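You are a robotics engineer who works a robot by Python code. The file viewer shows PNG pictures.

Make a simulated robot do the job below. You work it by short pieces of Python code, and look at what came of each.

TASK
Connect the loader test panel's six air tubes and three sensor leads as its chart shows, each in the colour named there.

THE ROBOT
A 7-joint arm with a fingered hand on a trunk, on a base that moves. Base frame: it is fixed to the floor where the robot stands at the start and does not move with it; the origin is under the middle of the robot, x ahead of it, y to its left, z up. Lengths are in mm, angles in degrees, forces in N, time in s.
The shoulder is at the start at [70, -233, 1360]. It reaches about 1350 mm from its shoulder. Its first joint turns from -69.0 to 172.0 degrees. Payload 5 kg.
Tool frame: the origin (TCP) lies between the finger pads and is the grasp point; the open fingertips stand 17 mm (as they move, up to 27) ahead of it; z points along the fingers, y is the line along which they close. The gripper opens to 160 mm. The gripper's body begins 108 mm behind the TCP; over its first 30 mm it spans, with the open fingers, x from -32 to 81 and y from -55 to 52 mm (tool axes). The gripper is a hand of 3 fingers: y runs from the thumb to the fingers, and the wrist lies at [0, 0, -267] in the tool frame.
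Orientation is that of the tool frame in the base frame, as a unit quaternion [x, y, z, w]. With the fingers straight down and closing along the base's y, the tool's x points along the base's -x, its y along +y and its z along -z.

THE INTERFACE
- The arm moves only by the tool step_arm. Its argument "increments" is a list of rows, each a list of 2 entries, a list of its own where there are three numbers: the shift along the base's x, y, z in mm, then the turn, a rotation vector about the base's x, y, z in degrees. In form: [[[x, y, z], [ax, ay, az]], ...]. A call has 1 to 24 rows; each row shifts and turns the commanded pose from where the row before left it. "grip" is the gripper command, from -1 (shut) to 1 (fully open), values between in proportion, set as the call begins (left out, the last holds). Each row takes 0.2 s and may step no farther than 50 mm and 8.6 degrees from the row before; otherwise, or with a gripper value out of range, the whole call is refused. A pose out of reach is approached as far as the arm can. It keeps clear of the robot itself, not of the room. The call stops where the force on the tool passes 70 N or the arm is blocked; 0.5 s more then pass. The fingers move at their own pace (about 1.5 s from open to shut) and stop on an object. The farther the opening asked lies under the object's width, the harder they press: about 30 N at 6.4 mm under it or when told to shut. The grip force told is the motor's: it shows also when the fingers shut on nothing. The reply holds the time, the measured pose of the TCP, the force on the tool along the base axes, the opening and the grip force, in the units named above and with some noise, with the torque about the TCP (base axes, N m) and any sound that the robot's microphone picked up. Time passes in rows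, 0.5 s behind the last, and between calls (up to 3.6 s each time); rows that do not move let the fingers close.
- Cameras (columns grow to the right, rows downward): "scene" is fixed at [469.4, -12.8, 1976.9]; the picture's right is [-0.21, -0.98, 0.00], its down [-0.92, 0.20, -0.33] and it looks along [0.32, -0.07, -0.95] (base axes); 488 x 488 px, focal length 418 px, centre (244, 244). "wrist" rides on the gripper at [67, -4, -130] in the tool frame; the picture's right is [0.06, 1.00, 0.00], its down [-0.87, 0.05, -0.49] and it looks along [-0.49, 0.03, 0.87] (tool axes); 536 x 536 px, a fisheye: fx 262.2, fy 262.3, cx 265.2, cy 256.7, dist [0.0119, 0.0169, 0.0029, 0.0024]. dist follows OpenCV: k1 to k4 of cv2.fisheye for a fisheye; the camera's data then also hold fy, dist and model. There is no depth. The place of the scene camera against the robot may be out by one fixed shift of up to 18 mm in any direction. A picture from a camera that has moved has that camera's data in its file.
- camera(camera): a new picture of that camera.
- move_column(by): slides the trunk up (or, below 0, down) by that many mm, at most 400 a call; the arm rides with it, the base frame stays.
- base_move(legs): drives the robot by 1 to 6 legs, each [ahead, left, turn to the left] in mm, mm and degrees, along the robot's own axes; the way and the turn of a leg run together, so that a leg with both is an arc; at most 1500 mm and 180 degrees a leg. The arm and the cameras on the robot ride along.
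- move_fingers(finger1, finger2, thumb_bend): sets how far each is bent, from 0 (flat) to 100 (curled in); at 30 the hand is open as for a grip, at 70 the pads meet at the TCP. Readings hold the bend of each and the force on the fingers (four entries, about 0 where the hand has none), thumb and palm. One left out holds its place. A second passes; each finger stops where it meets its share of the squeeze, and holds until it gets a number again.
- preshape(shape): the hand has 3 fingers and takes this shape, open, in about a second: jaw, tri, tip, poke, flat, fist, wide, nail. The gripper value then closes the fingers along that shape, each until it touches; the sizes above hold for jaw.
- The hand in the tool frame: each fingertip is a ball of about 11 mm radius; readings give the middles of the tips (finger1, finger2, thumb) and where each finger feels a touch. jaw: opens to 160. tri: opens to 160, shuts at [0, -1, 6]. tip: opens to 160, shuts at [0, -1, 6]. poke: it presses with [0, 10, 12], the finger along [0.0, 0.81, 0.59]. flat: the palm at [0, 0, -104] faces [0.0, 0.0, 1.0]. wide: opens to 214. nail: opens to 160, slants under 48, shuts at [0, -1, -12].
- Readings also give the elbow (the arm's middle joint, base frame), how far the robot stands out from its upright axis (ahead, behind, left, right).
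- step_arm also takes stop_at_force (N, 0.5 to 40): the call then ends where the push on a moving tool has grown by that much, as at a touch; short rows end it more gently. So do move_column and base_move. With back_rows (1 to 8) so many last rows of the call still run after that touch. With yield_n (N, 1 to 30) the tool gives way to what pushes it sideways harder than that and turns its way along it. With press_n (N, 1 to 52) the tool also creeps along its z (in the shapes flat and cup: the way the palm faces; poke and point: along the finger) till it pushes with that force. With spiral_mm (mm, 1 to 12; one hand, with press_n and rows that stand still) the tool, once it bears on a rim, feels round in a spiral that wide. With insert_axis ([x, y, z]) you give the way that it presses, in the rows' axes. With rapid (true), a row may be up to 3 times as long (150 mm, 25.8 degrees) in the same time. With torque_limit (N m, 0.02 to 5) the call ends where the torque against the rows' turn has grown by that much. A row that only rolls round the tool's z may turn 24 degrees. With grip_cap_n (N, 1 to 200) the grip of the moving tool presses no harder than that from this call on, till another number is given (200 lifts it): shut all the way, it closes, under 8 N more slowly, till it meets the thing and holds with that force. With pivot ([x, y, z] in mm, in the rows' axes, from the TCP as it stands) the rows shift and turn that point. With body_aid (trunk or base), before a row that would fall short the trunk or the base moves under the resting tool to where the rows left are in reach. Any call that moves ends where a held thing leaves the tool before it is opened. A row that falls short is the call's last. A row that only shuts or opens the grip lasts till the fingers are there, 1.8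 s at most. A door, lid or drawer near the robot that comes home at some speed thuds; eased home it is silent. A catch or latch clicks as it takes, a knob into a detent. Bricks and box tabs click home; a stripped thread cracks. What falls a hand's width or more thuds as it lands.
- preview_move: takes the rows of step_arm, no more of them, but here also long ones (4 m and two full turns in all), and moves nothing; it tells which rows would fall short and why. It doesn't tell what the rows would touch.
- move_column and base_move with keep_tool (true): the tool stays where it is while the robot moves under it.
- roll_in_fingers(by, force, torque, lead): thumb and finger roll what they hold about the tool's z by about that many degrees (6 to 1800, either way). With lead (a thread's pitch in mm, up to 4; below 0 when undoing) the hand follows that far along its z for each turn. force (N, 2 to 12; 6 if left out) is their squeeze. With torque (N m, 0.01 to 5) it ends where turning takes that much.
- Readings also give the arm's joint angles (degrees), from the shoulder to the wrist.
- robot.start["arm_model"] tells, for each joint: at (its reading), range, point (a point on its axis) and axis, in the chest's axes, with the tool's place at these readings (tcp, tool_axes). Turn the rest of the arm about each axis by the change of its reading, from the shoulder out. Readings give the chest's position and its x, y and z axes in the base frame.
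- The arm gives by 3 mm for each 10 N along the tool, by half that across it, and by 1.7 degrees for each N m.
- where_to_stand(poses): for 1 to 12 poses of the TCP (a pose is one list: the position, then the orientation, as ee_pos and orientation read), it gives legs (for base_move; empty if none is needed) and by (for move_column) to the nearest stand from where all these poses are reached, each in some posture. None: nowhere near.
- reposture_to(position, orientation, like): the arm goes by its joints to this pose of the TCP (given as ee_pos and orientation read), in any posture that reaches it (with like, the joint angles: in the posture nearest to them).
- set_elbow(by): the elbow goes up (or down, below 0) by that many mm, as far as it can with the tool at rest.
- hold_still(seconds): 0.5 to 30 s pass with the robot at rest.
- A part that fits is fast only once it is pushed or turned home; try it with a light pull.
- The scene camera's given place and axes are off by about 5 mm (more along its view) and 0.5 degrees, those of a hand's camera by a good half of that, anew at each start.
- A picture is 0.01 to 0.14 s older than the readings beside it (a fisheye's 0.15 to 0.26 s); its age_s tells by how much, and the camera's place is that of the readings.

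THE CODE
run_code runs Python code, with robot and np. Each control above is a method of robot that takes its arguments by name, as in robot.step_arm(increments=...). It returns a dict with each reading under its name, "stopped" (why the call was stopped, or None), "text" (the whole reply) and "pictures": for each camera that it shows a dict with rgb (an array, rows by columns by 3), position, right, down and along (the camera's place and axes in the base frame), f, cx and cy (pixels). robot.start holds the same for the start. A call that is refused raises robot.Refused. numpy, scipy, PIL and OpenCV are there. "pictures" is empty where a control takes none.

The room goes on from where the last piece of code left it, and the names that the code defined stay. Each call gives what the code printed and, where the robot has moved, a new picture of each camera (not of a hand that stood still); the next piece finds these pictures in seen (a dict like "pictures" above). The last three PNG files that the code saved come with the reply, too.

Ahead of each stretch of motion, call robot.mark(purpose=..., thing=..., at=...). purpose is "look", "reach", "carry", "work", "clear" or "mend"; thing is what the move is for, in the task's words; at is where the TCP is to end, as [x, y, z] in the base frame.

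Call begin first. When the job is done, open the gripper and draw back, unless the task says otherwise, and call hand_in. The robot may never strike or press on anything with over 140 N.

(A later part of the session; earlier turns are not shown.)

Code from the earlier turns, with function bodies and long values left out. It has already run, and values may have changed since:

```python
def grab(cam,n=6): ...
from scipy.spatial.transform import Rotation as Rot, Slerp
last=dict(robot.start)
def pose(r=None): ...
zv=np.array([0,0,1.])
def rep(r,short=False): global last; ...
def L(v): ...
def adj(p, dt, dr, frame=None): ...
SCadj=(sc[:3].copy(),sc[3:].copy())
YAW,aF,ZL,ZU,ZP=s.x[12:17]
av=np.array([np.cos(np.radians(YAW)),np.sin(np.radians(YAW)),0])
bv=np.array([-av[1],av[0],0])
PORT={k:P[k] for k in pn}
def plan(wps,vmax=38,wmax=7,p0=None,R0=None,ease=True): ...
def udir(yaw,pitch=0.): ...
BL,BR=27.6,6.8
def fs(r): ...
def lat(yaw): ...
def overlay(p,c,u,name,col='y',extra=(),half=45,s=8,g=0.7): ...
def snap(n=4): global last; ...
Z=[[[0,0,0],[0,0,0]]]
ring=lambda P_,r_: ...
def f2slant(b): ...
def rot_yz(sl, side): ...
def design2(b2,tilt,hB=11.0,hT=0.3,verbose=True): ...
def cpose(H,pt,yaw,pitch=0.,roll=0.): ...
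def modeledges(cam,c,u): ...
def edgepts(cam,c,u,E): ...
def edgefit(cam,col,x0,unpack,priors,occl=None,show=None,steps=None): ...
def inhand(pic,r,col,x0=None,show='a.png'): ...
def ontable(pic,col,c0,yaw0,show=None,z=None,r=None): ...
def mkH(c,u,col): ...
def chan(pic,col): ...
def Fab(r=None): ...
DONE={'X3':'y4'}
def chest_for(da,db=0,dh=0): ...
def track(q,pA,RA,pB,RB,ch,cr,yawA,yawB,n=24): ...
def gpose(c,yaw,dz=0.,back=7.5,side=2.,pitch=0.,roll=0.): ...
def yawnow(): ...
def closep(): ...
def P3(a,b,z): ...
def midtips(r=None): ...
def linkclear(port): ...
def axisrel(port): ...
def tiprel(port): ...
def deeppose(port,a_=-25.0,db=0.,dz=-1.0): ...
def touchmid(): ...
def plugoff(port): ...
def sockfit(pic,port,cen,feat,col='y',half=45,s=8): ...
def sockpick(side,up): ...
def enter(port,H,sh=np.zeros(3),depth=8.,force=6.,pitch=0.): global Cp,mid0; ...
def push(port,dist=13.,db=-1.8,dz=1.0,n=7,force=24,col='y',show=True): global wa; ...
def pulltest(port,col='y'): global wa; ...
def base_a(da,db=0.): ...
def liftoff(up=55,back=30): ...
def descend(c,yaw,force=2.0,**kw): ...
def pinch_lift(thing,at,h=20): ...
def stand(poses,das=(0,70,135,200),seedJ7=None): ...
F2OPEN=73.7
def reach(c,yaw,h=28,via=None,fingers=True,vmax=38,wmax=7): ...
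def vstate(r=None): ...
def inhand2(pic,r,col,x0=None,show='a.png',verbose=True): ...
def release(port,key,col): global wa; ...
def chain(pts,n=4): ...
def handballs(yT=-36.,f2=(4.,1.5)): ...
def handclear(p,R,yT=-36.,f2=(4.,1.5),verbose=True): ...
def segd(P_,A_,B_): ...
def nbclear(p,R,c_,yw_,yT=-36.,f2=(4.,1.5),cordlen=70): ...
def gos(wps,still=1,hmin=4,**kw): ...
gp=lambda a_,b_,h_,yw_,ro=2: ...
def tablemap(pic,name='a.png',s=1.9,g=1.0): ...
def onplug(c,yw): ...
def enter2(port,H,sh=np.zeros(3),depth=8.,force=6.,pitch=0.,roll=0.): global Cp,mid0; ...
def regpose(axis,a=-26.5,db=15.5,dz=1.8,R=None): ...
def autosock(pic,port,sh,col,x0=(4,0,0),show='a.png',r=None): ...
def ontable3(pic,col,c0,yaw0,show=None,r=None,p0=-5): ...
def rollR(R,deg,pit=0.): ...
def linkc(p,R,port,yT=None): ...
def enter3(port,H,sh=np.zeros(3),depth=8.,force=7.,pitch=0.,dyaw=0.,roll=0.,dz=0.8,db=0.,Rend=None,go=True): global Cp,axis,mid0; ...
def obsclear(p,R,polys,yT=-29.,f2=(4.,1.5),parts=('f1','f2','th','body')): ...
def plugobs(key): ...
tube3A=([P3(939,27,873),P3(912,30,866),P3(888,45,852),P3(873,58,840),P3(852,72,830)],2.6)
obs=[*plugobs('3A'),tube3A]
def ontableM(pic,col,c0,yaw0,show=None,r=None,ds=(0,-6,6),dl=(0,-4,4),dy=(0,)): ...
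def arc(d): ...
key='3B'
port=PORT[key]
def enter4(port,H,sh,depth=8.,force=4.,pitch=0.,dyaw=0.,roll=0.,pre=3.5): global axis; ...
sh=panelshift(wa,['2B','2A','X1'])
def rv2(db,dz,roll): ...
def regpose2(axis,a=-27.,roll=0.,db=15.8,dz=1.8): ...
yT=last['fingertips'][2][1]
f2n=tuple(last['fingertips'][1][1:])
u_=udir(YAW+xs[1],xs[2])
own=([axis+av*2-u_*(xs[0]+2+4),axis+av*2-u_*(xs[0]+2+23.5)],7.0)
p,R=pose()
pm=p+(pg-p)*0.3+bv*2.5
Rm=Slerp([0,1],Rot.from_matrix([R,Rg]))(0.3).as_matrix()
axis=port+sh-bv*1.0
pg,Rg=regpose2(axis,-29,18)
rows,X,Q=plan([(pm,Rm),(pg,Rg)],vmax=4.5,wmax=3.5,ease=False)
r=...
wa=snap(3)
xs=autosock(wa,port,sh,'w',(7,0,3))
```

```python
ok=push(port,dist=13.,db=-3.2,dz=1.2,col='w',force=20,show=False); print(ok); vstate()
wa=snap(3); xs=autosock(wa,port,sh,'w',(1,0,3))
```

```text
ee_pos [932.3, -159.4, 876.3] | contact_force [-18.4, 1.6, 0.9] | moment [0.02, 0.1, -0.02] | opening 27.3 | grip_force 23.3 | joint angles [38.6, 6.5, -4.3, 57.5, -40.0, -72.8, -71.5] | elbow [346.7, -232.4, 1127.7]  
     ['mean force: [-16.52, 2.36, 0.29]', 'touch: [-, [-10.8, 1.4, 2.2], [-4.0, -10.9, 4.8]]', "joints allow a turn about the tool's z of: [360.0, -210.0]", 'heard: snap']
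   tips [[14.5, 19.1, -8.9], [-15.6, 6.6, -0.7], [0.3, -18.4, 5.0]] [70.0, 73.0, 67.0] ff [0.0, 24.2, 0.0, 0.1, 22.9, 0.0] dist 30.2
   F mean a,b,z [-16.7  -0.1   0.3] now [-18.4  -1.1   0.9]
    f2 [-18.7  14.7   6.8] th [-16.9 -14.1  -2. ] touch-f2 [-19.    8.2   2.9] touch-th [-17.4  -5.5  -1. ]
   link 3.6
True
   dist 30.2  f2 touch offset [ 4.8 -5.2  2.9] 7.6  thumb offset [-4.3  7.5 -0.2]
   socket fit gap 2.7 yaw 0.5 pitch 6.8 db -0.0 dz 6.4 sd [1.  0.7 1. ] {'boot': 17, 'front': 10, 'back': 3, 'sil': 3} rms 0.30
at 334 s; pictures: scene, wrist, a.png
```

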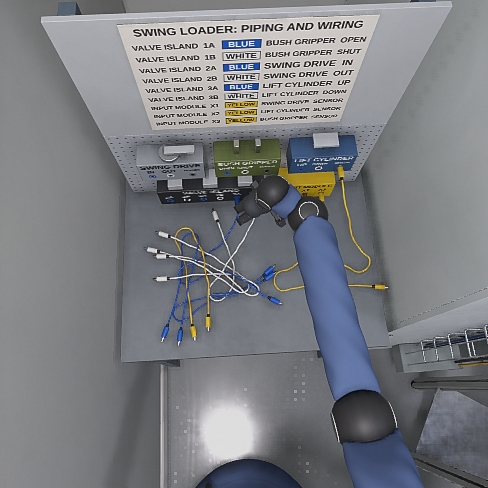

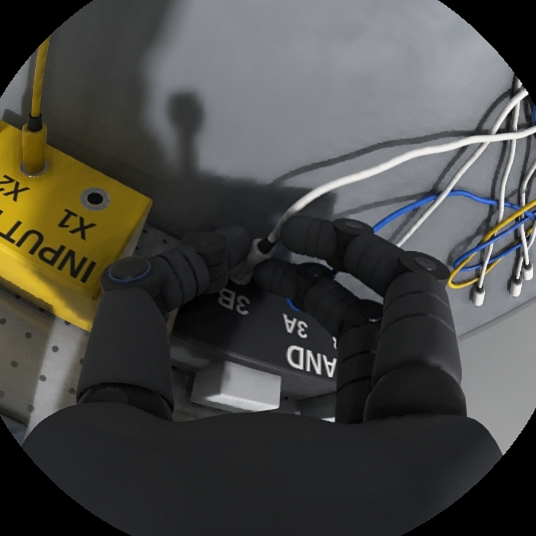

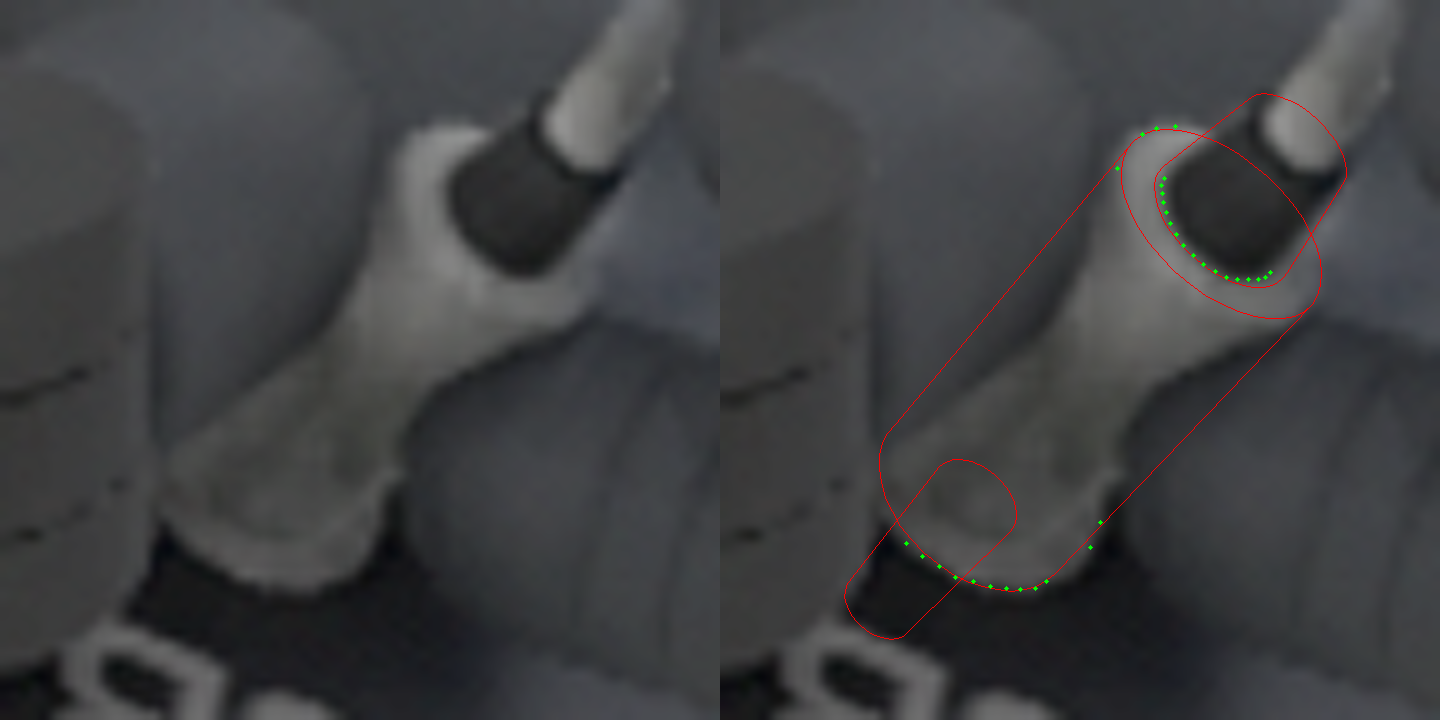

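```python
def release2(port,key,col,tb=62.,fb=70.5,sh=np.zeros(3)):
    robot.mark(purpose='clear',thing='plug in '+key,at=L(pose()[0]-av*30+zv*50))
    r=rep(robot.move_fingers(thumb_bend=tb,finger2=fb)); fs(r); Fab(r)
    global wa
    wa=snap(2); overlay(wa,port+sh-av*(BL/2),av,'b.png',col,extra=[ring(port+sh,9.6)]); DONE[key]=col; tiprel(port+sh)
def pull2(port,col,sh=np.zeros(3)):
    F=Fab(); f=-F[0]; d=f/2.6+1.9
    r=rep(robot.step_arm(increments=[[L((-av*d+bv*0.12*f-zv*0.1*f)/4),[0,0,0]]]*4+Z*2)); F=Fab(r)
    global wa
    wa=snap(2); tiprel(port+sh); overlay(wa,port+sh-av*(BL/2),av,'a.png',col,extra=[ring(port+sh,9.6)])
    return F[0]
f=pull2(port,'w',sh); print('pull',f,'link',linkclear(port))
if f>2.5:
    release2(port,key,'w',62,70.5,sh)
    sc=adj(grab('scene',4),*SCadj); tablemap(sc,'c.png')
```

```text
F mean a,b,z [-16.7  -0.1   0.3] now [-18.4  -1.1   0.9]
ee_pos [931.5, -157.4, 874.7] | contact_force [4.7, -4.6, -0.8] | moment [0.02, 0.05, -0.12] | opening 27.6 | grip_force 25.0 | joint angles [37.9, 6.5, -4.3, 58.9, -40.0, -72.9, -71.1] | elbow [339.8, -232.1, 1121.4]  
     ['mean force: [4.31, -3.11, -0.37]', 'touch: [-, [-10.1, 0.0, 3.3], [-4.6, -12.3, 4.8]]', "joints allow a turn about the tool's z of: [220.0, -210.0]"]
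   F mean a,b,z [ 4.7 -2.4 -0.4] now [ 5.3 -3.9 -0.8]
    f2 [-19.8  14.2   5.7] th [-17.5 -13.6  -2.6] touch-f2 [-19.7   7.8   0.6] touch-th [-17.4  -5.3  -1.8]
pull 4.719553140715684 link 4.6843714219343315
ee_pos [930.0, -156.3, 874.9] | contact_force [0.0, 0.7, 0.8] | moment [0.05, -0.04, 0.0] | opening 35.3 | grip_force 0.1 | joint angles [37.8, 6.5, -4.3, 59.0, -40.1, -73.0, -71.1] | elbow [339.2, -231.8, 1120.4]  
     ['mean force: [1.54, -0.46, 0.5]']
   tips [[15.7, 16.9, -9.3], [-15.0, 13.4, 6.6], [0.1, -29.2, 3.6]] [71.0, 69.0, 61.0] ff [0.1, 0.0, 0.0, 0.1, 0.1, 0.0] dist 45.3
   F mean a,b,z [ 1.6 -0.2  0.5] now [-0.1  0.7  0.8]
    f2 [-22.9  21.5  -1.6] th [-14.1 -23.   -0.7]
at 336 s; pictures: scene, wrist, a.png, b.png, c.png
```

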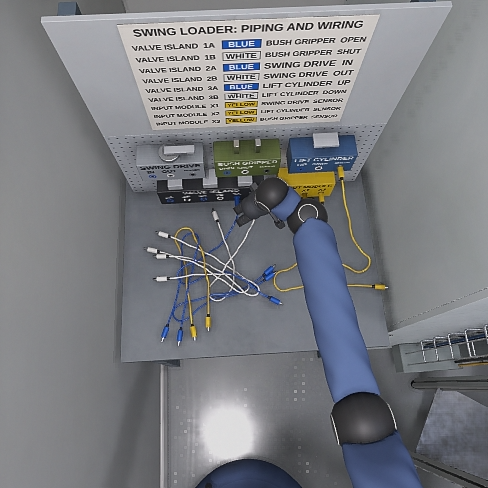

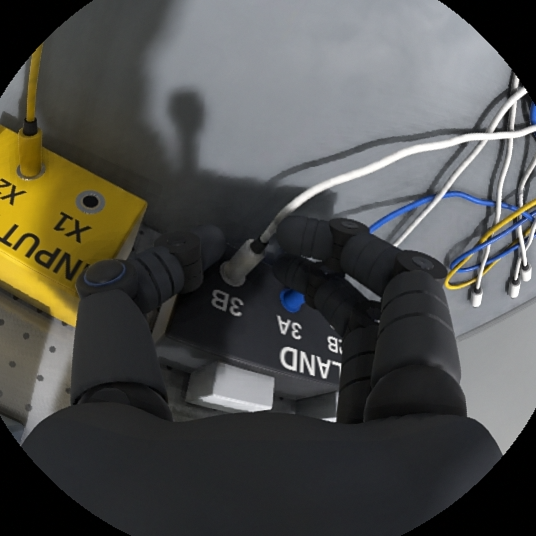

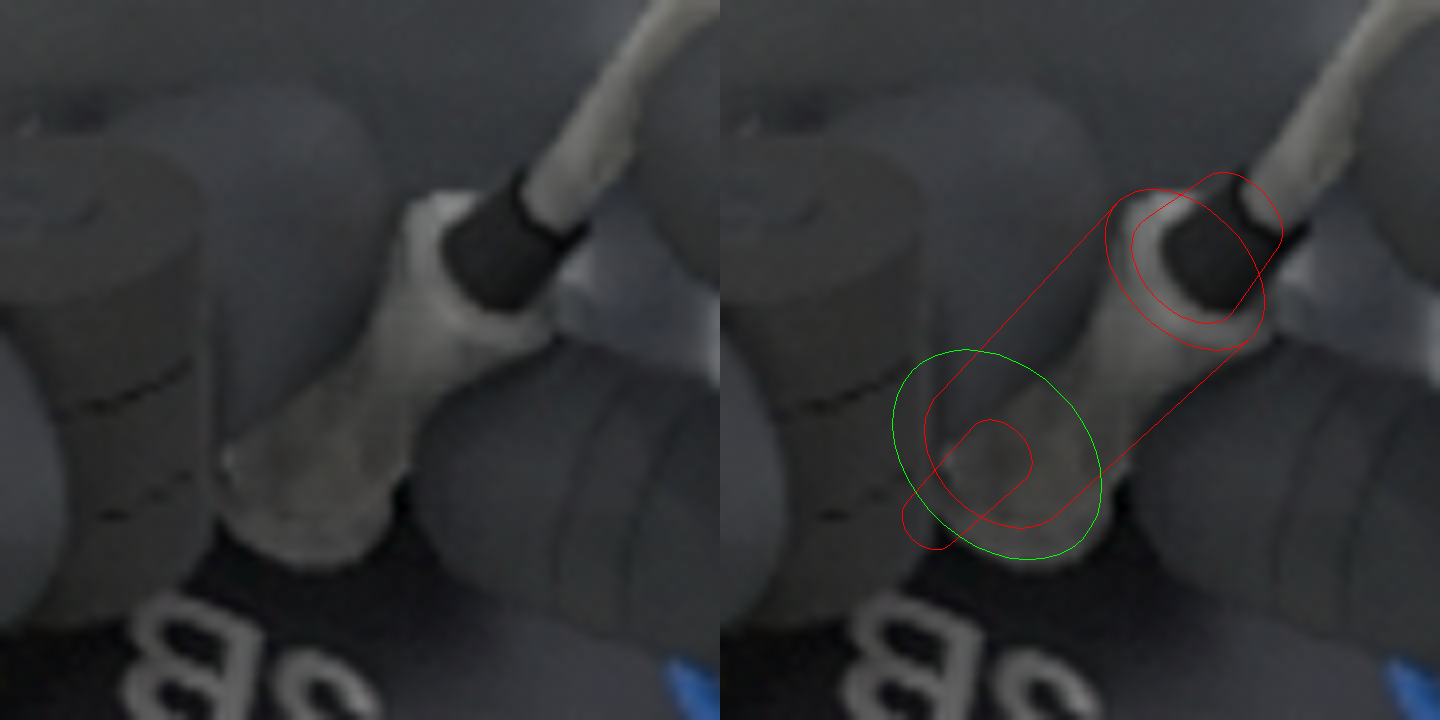

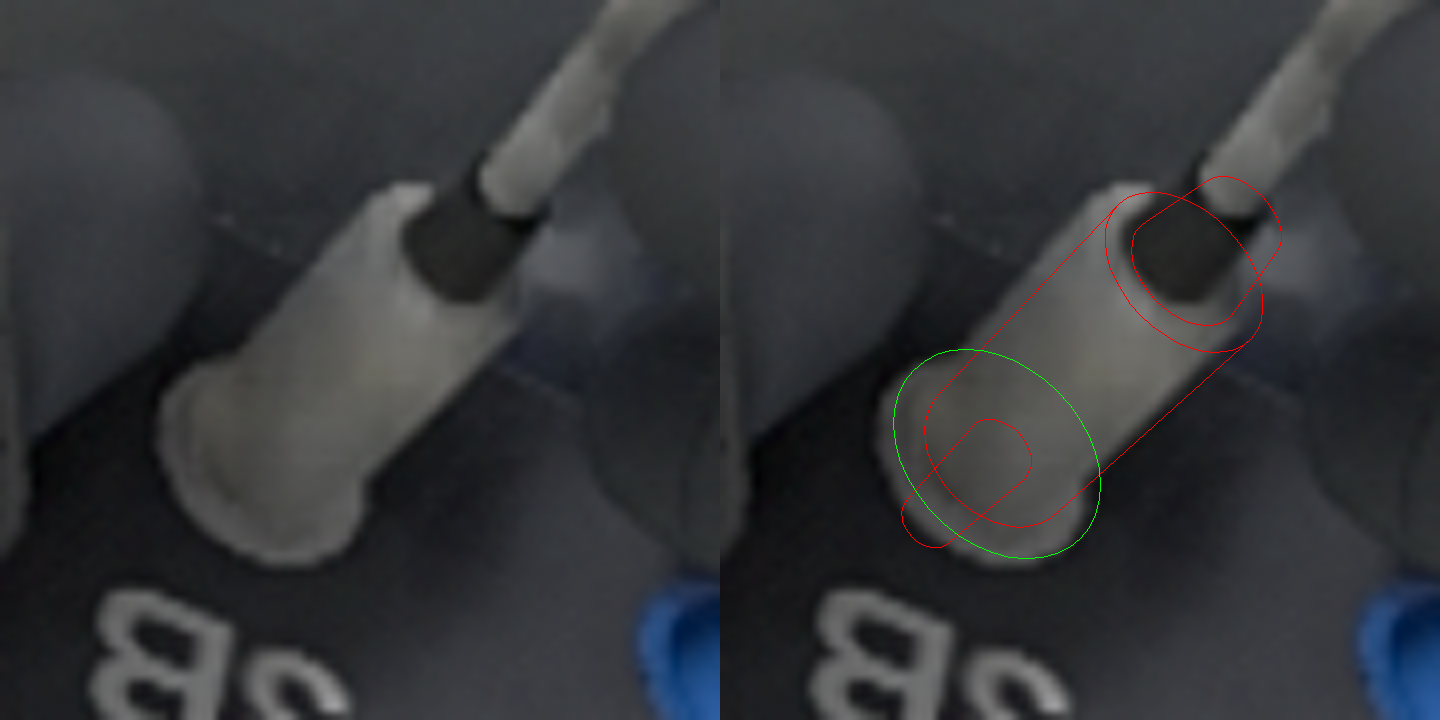

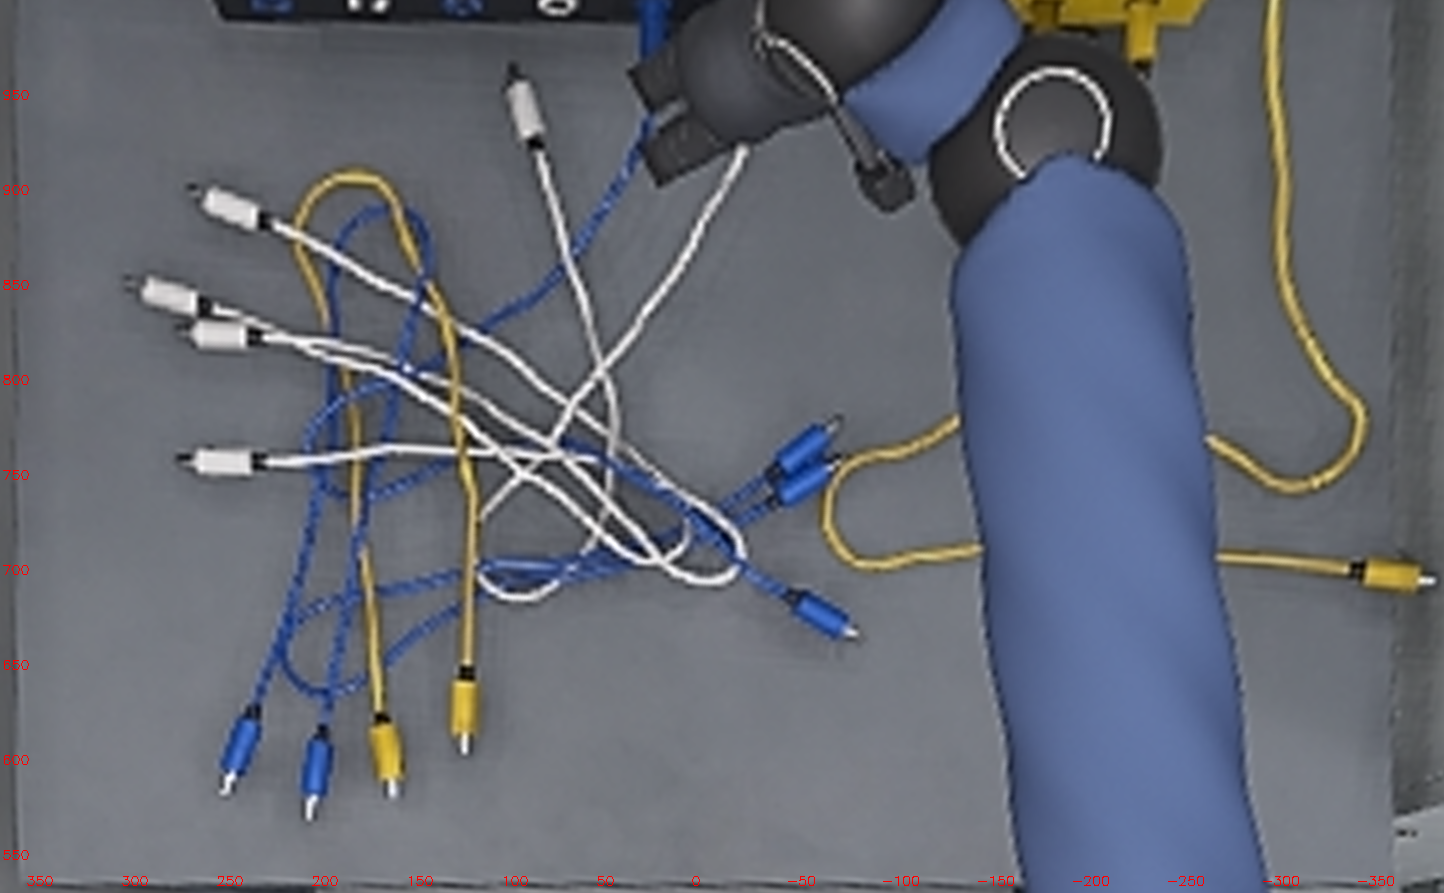

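```python
cw1,yww1=ontableM(sc,'w',P3(940,91,827),YAW+17,'a.png')
obs=[*plugobs('3A'),tube3A,*plugobs('3B')]
for off in [0,3,8]:
    for pit in [0,-3,-6]:
        o=[]
        for h in [2,15,30,45]:
            pg,Rg=gpose(cw1,yww1+off,h,side=0.5,pitch=pit,roll=-2)
            o.append((handclear(pg,Rg,-32.,(4.,1.5),False),min(obsclear(pg,Rg,obs,-32.)[:3])))
        print(off,pit,o)
pg,Rg=gpose(cw1,yww1,2,side=0.5,pitch=-3,roll=-2); handclear(pg,Rg,-32.,(4.,1.5),True)
stand({'w1':(pg,Rg),'Ldown':regpose2(PORT['Ldown'],-20),'X1':regpose2(PORT['X1'],-20,-15),'y6':gpose(P3(625,122,827),YAW+180,2,pitch=-4),'y6n':gpose(P3(625,122,827),YAW-180,2,pitch=-4)},das=(0,-76,-140))
```

```text
ontableM a,b 938.1 93.0 heading 15.8 pitch -3.0 {'boot': 17, 'front': 17, 'back': 6, 'sil': 25} rms 0.51
0 0 [(15.6, 14.4), (15.6, 19.4), (15.6, 24.5), (15.6, 28.0)]
0 -3 [(12.2, 14.6), (12.2, 19.6), (12.2, 24.6), (12.2, 28.0)]
0 -6 [(8.8, 15.1), (8.8, 19.8), (8.8, 24.6), (8.8, 28.1)]
3 0 [(13.7, 14.3), (13.7, 19.3), (13.7, 24.3), (13.7, 28.0)]
3 -3 [(10.3, 14.8), (10.3, 19.6), (10.3, 24.5), (10.3, 28.0)]
3 -6 [(7.0, 15.5), (7.0, 20.0), (7.0, 24.6), (7.0, 28.0)]
8 0 [(10.6, 14.5), (10.6, 19.2), (10.6, 24.1), (10.6, 28.1)]
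8 -3 [(7.3, 15.5), (7.3, 19.8), (7.3, 24.5), (7.3, 28.3)]
8 -6 [(4.1, 16.6), (4.1, 20.5), (4.1, 24.8), (4.1, 28.3)]
   hand clear {'f1': 71.8, 'f2': 42.0, 'th': 12.2, 'body': 44.9}
0 [('w1', [55, 8, -56, 42, -55, -57, -37], 29, 75), ('Ldown', [37, 12, -6, 75, -1, -94, -114], 21, 50), ('X1', [41, 14, -34, 57, 0, -83, -97], 32, 49), ('y6', [20, -14, 5, 80, -1, -112, 71], 3, 171), ('y6n', [20, -14, 5, 80, -1, -112, 71], 3, 171)]
-76 [('w1', [56, -1, -35, 25, -22, -62, -82], 22, 75), ('Ldown', [46, 10, -8, 59, 12, -87, -126], 28, 50), ('X1', [51, 9, -35, 36, -1, -73, -98], 32, 50), ('y6', [29, -12, 8, 68, -1, -108, 70], 7, 171), ('y6n', [29, -12, 8, 68, -1, -108, 70], 7, 171)]
-140 [('w1', None), ('Ldown', [55, 10, -10, 41, -6, -78, -110], 33, 50), ('X1', None), ('y6', [45, -8, 24, 37, -69, -101, 130], 14, 171), ('y6n', [45, -8, 24, 37, -69, -101, 130], 14, 171)]
at 336 s; pictures: a.png
```

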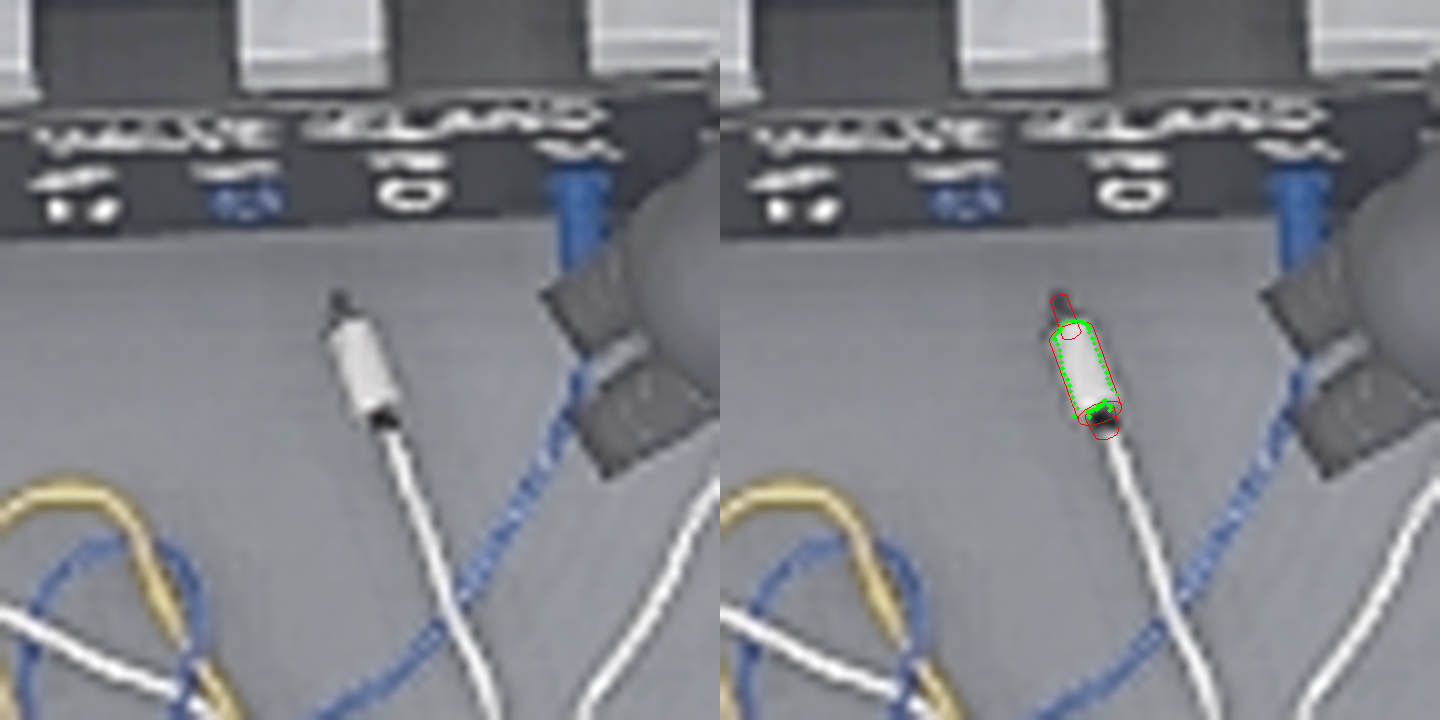

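```python
kw=dict(side=0.5,pitch=-4,roll=-2)
pg,Rg=gpose(cw1,yww1,26,**kw); p,R=pose()
w0=(p-av*7+zv*13,R); w1_=(p-av*20+zv*36+bv*8,R); w2_=gpose(P3(922,70,827),YAW+8,72,side=0.5,pitch=0,roll=4)
wps=[w0,w1_,w2_,(pg,Rg)]
rows,X,Q=plan(wps,24,6); print([obsclear(x_,q.as_matrix(),obs,-29.,(13.4,6.6)) for x_,q in zip(X,Q)])
robot.mark(purpose='reach',thing='white air tube end for LIFT DOWN',at=L(gpose(cw1,yww1,2,**kw)[0]))
r=gos(wps,still=0,vmax=24,wmax=6)
r=rep(robot.move_fingers(thumb_bend=60,finger2=F2OPEN)); fs(r)
wa=snap(3); c3,y3_=ontableM(wa,'w',cw1,yww1,'b.png',r=last); onplug(c3,y3_)
sc=adj(grab('scene',4),*SCadj); tablemap(sc,'c.png')
```

```text
[[1.8, 1.6, 3.7, 3.8, 5.2], [8.5, 8.8, 11.0, 5.1, 8.9], [22.2, 22.6, 24.9, 16.2, 18.8], [22.3, 23.0, 25.3, 19.1, 20.2], [22.9, 21.0, 21.2, 21.6, 19.5], [22.4, 22.5, 25.0, 37.4, 35.7], [25.1, 23.0, 22.8, 56.1, 55.0], [30.7, 26.3, 25.1, 66.7, 66.1], [28.6, 26.1, 25.2, 71.5, 72.2], [26.8, 27.3, 29.0, 70.1, 72.3], [25.2, 27.2, 29.4, 69.2, 71.9]]
sim end q [ 45.   5. -31.  51. -34. -77. -71.] min margin 28 min clear 46 rows 10
   hand clear start 1 min 5 end 12
ee_pos [921.2, -41.9, 857.3] | contact_force [0.3, 0.4, 0.0] | moment [0.0, -0.01, -0.01] | opening 34.3 | grip_force 0.0 | joint angles [44.7, 4.8, -31.3, 52.1, -35.1, -77.5, -69.2] | elbow [383.6, -196.3, 1164.6]  
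     ["joints allow a turn about the tool's z of: [220.0, -200.0]"]
ee_pos [921.0, -41.8, 857.0] | contact_force [-0.2, 0.1, -0.1] | moment [0.01, 0.02, 0.01] | opening 37.9 | grip_force 0.0 | joint angles [44.6, 4.8, -31.2, 52.1, -35.1, -77.4, -69.2] | elbow [385.3, -199.7, 1165.4]  
     ['mean force: [0.15, -0.09, 0.28]']
   tips [[15.7, 16.9, -9.3], [-15.2, 3.6, 2.7], [-0.3, -32.3, 5.5]] [71.0, 73.0, 60.0] ff [0.0, 0.1, 0.0, 0.0, 0.0, 0.0] dist 39.0
ontableM a,b 938.2 93.5 heading 16.7 pitch -1.4 {'boot': 17, 'front': 13, 'back': 6, 'sil': 24} rms 0.31
   f2 s,l,z [-8.  17.3 27.1]  th [ -3.9 -20.7  34.7]  hand yaw off -1.0
at 339 s; pictures: scene, wrist, b.png, c.png
```

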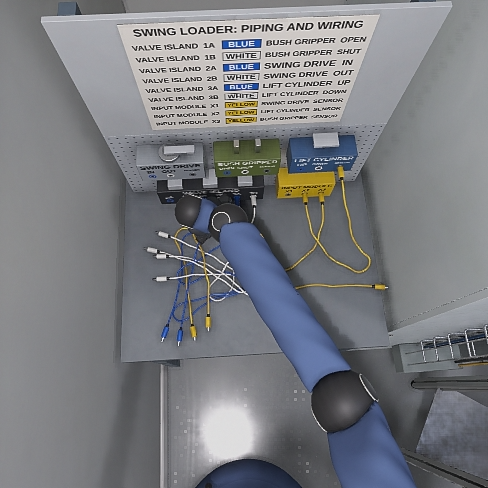

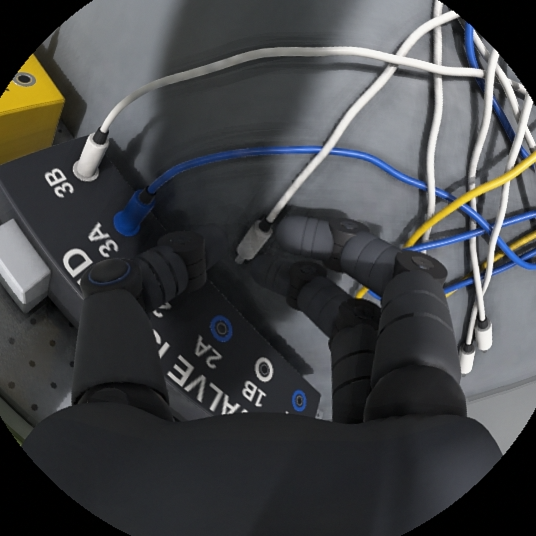

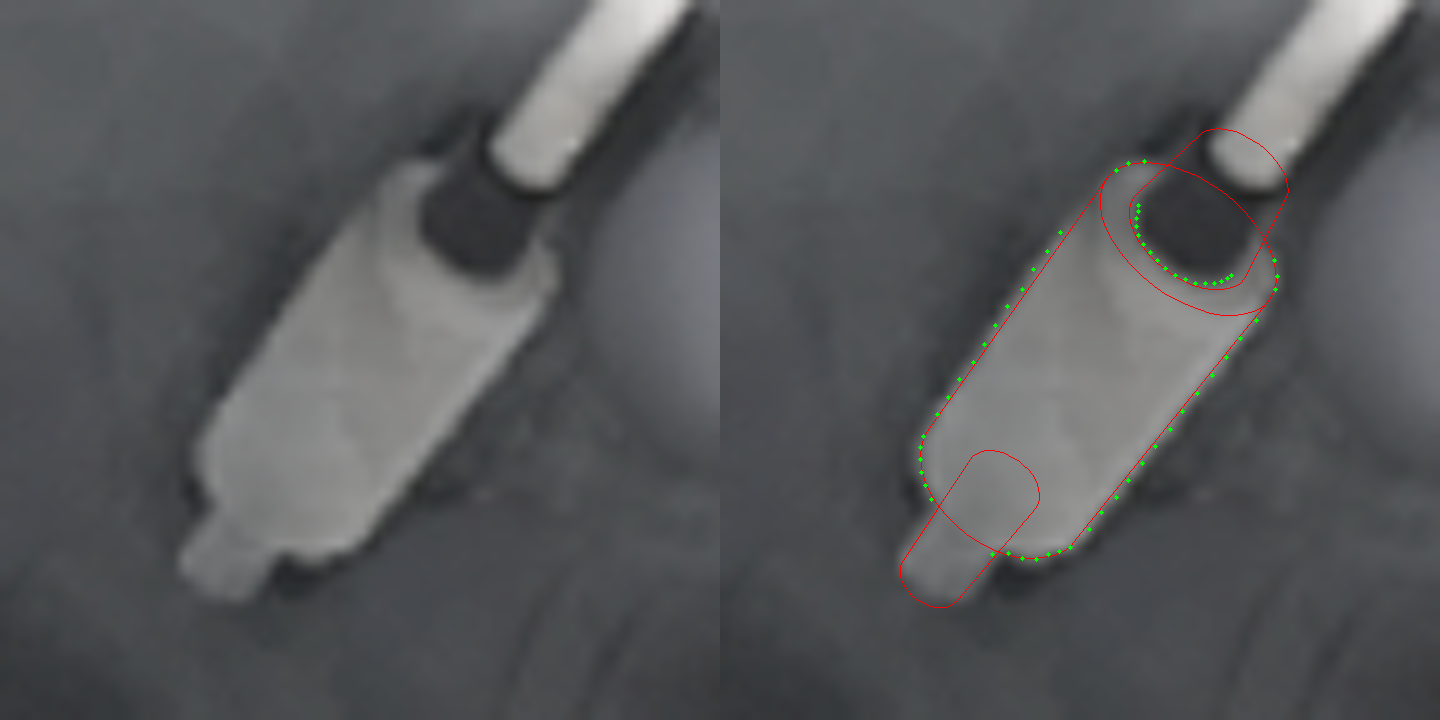

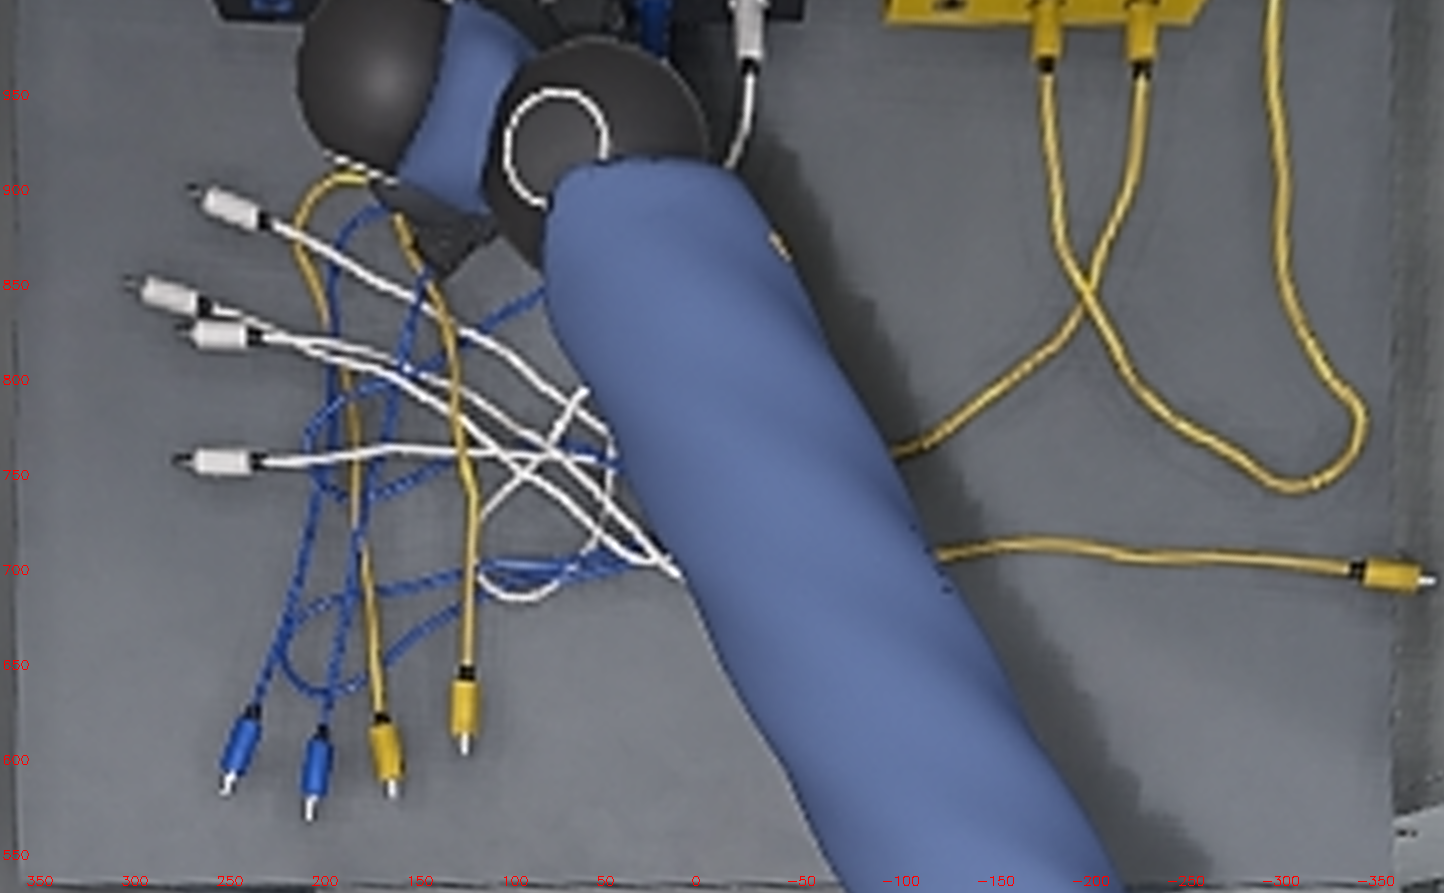

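```python
def sink(c,yaw,dz=2.0,pitch=-4,roll=-2,force=2.5,side=-0.6,obs=None,back=7.5):
    p,R=pose(); kw=dict(pitch=pitch,roll=roll,back=back); h=p[2]-gpose(c,yaw,0,side=0,**kw)[0][2]
    wps=[gpose(c,yaw,min(16,(h+6)/2),side=2.0,**kw),gpose(c,yaw,dz+2.5,side=1.5,**kw),gpose(c,yaw,dz,side=side,**kw)]
    rows,X,Q=plan(wps,vmax=4.2,wmax=3,ease=False)
    yT=last['fingertips'][2][1]
    hc=[handclear(x_,q.as_matrix(),yT,(4.,1.5),False) for x_,q in zip(X,Q)]; oc=[99] if obs is None else np.min([obsclear(x_,q.as_matrix(),obs,yT) for x_,q in zip(X,Q)],0)
    print('   box %.1f obs'%min(hc),oc)
    if min(hc)<1 or min(oc)<1: raise RuntimeError('clearance')
    t=robot.preview_move(increments=rows)['text']
    if not t.startswith('every row'): raise RuntimeError(t)
    r=rep(robot.step_arm(increments=rows+Z,stop_at_force=force)); fs(r)
    e=pose()[0]-wps[-1][0]; print('   err s,l,z %.1f %.1f %.1f'%(e@udir(yaw),e@lat(yaw),e[2])); return r
r=sink(c3,y3_,obs=obs)
wa=snap(3); c3,y3_=ontableM(wa,'w',c3,y3_,'b.png',r=last,ds=(0,),dl=(0,-2)); onplug(c3,y3_)
if not r['stopped'] and abs(yawnow()-1-y3_)<7:
    r=rep(robot.move_fingers(thumb_bend=63.5)); fs(r); vstate()
```

```text
box 10.0 obs [14.1 17.  20.  59.2 62.2]
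ee_pos [920.4, -43.1, 832.1] | contact_force [0.1, -0.1, 0.1] | moment [-0.01, -0.02, 0.02] | opening 37.9 | grip_force 0.2 | joint angles [45.1, 5.1, -33.9, 49.3, -33.8, -74.3, -69.9] | elbow [388.5, -196.1, 1164.7]  
     ["joints allow a turn about the tool's z of: [210.0, -190.0]"]
   tips [[15.7, 16.9, -9.3], [-15.3, 4.3, 1.3], [-0.3, -32.3, 5.5]] [71.0, 73.0, 60.0] ff [0.1, 0.1, 0.1, 0.0, 0.1, 0.0] dist 39.8
   err s,l,z -1.2 -0.8 0.1
ontableM a,b 939.0 92.4 heading 17.0 pitch -2.8 {'boot': 17, 'front': 14, 'back': 4, 'sil': 26} rms 0.30
   f2 s,l,z [-8.9 18.3  3.7]  th [ -3.7 -20.5  10.6]  hand yaw off -0.3
ee_pos [920.4, -42.9, 832.2] | contact_force [-0.4, 0.1, 0.7] | moment [0.02, 0.01, 0.0] | opening 32.1 | grip_force 0.6 | joint angles [45.1, 5.0, -33.9, 49.3, -33.8, -74.2, -69.9] | elbow [388.5, -196.1, 1164.7]  
     ['mean force: [-0.05, 0.1, 0.03]', 'touch: [-, [-10.3, -1.7, 6.9], [-4.5, -15.9, 8.3]]']
   tips [[15.7, 16.9, -9.3], [-15.3, 4.3, 1.3], [0.3, -26.1, 5.3]] [71.0, 73.0, 63.0] ff [0.0, 0.6, 0.1, 0.0, 0.7, 0.0] dist 34.4
   dist 34.4  f2 touch offset [ 5.  -6.   5.6] 9.6  thumb offset [-4.8 10.2  3. ]
at 342 s; pictures: scene, wrist, b.png
```

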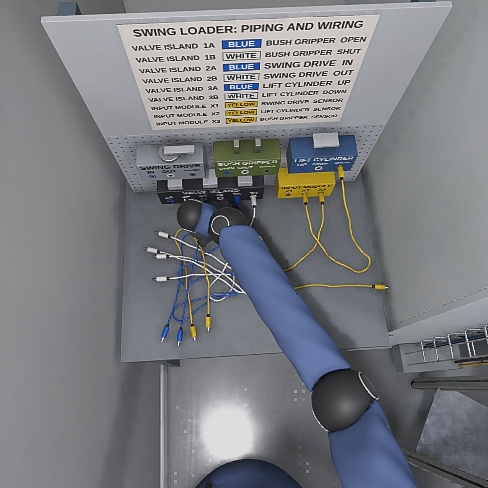

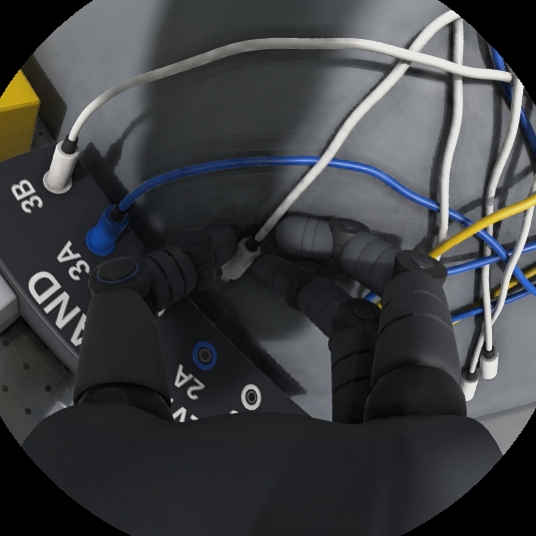

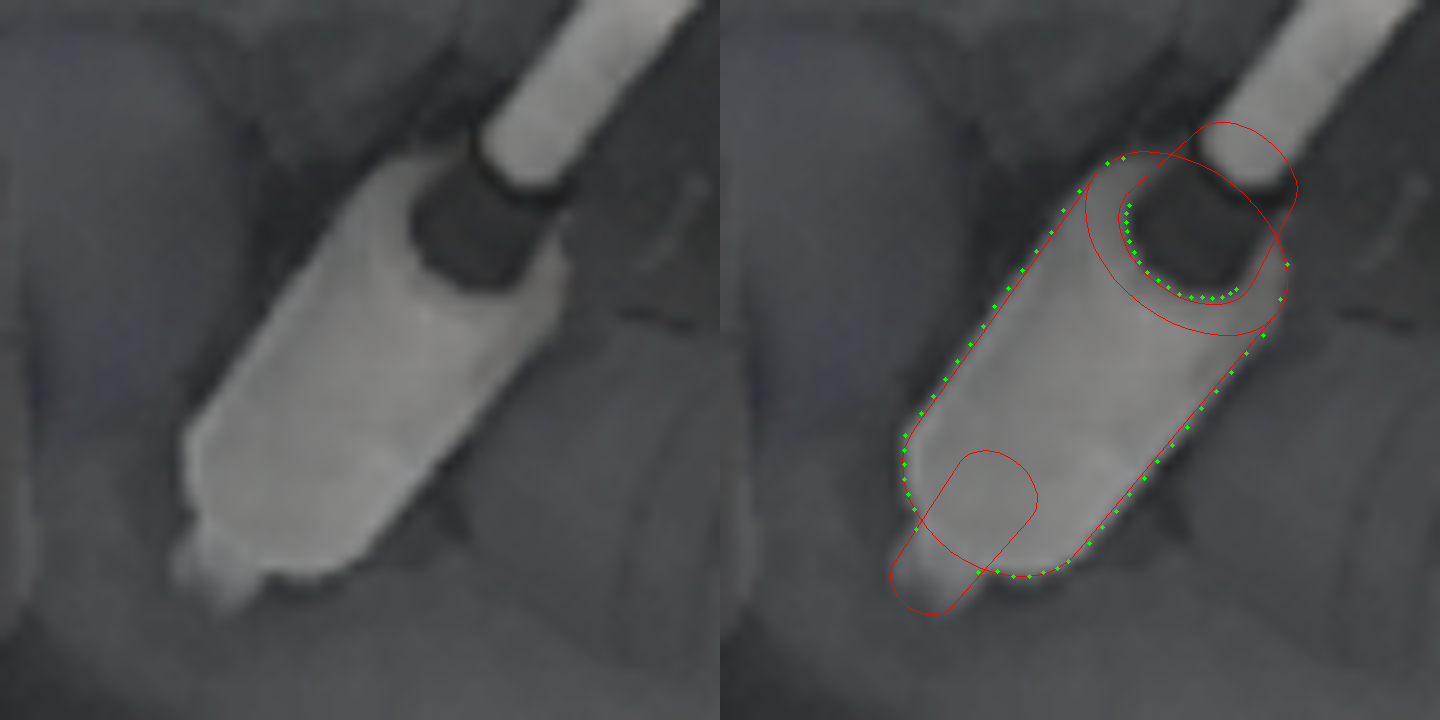

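```python
r=rep(robot.move_fingers(thumb_bend=67,finger2=79)); fs(r); vstate()
wa=snap(3); c,u,x=inhand2(wa,last,'w')
```

```text
ee_pos [921.7, -41.7, 834.2] | contact_force [1.4, -1.6, 3.5] | moment [-0.03, -0.03, 0.01] | opening 23.6 | grip_force 11.1 | joint angles [45.3, 5.0, -34.3, 49.2, -33.5, -74.5, -69.8] | elbow [387.2, -199.0, 1167.5]  
     ['mean force: [1.16, -1.08, 3.16]', 'touch: [-, [-9.5, 2.0, 8.3], [-3.6, -7.4, 7.7]]']
   tips [[15.7, 16.9, -9.3], [-15.3, 6.4, 1.9], [-0.1, -16.2, 4.8]] [72.0, 72.0, 68.0] ff [0.0, 10.4, 0.0, 0.0, 11.9, 0.0] dist 27.4
   dist 27.4  f2 touch offset [ 5.8 -4.4  6.4] 9.7  thumb offset [-3.5  8.8  2.9]
inhand c [-12.56  -6.17  11.24] phi,tilt [31.83 13.8 ] sd [0.49 0.11 0.8  0.51 0.68] dT 15.9 d2 14.5 dM 1.5 s_T -20.5 s_2 -20.2 tip [-35.49 -20.41  17.87] {'boot': 17, 'front': 10, 'back': 6, 'sil': 4} rms 0.30
at 343 s; pictures: scene, wrist, a.png
```

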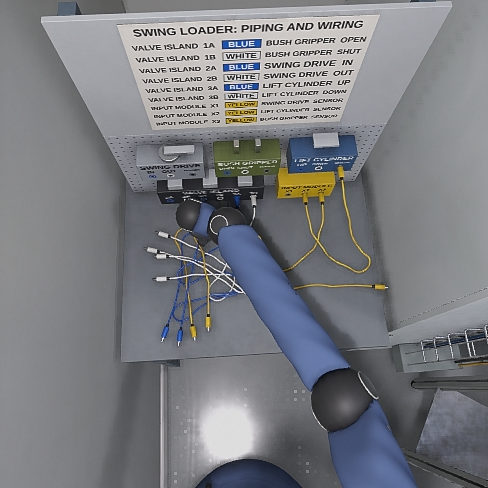

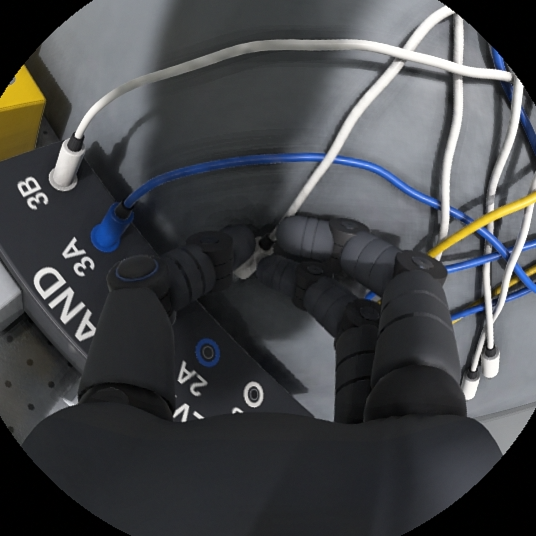

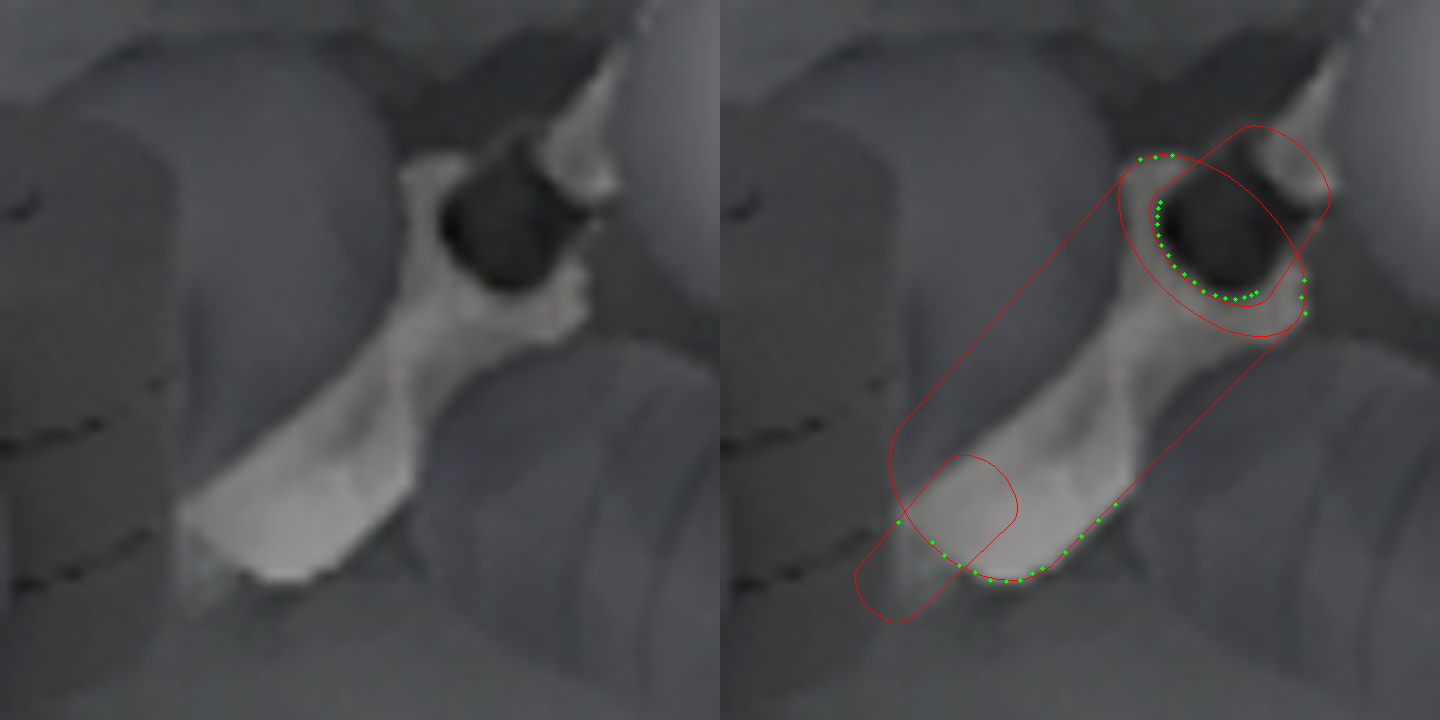

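```python
r=rep(robot.move_fingers(thumb_bend=62.5,finger2=F2OPEN)); fs(r); vstate()
r=rep(robot.step_arm(increments=[[[0,0,-1.5],[0,0,0]]])); fs(r); vstate()
wa=snap(3); c3,y3_=ontableM(wa,'w',c3,y3_,'b.png',r=last,ds=(0,),dl=(0,3)); onplug(c3,y3_)
```

```text
ee_pos [920.7, -42.1, 831.7] | contact_force [0.3, -1.3, 1.0] | moment [-0.04, -0.01, 0.03] | opening 32.0 | grip_force 0.8 | joint angles [45.2, 5.0, -34.3, 49.1, -33.6, -74.5, -69.9] | elbow [388.3, -197.5, 1166.1]  
     ['mean force: [0.42, -0.04, 1.47]', 'touch: [-, -, [-5.9, -17.3, 7.2]]']
   tips [[14.7, 15.8, -10.8], [-15.2, 2.6, 2.0], [0.2, -25.5, 5.2]] [72.0, 73.0, 63.0] ff [0.0, 0.2, 0.0, 0.0, 0.5, 0.1] dist 32.2
   no touch on finger2
ee_pos [921.4, -41.4, 831.3] | contact_force [-0.3, 0.0, 3.4] | moment [0.01, 0.0, 0.01] | opening 30.7 | grip_force 1.4 | joint angles [45.3, 4.9, -34.4, 48.8, -33.4, -74.3, -69.9] | elbow [388.3, -195.0, 1162.7]  
     ['touch: [-, [-12.8, 3.7, 10.8], [-6.1, -15.8, 6.7]]', "joints allow a turn about the tool's z of: [210.0, -190.0]"]
   tips [[14.7, 15.8, -10.8], [-15.5, 4.2, 1.9], [0.1, -24.9, 3.9]] [72.0, 73.0, 63.0] ff [0.0, 1.7, 0.1, 0.0, 0.8, 0.1] dist 33.1
   dist 33.1  f2 touch offset [ 2.7 -0.5  8.9] 9.3  thumb offset [-6.2  9.1  2.8]
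ontableM a,b 935.2 92.8 heading 10.8 pitch 3.5 {'boot': 17, 'front': 8, 'back': 6, 'sil': 11} rms 0.23
   f2 s,l,z [-6.9 17.1  2.4]  th [ -2.8 -15.    9. ]  hand yaw off 5.8
at 345 s; pictures: scene, wrist, b.png
```

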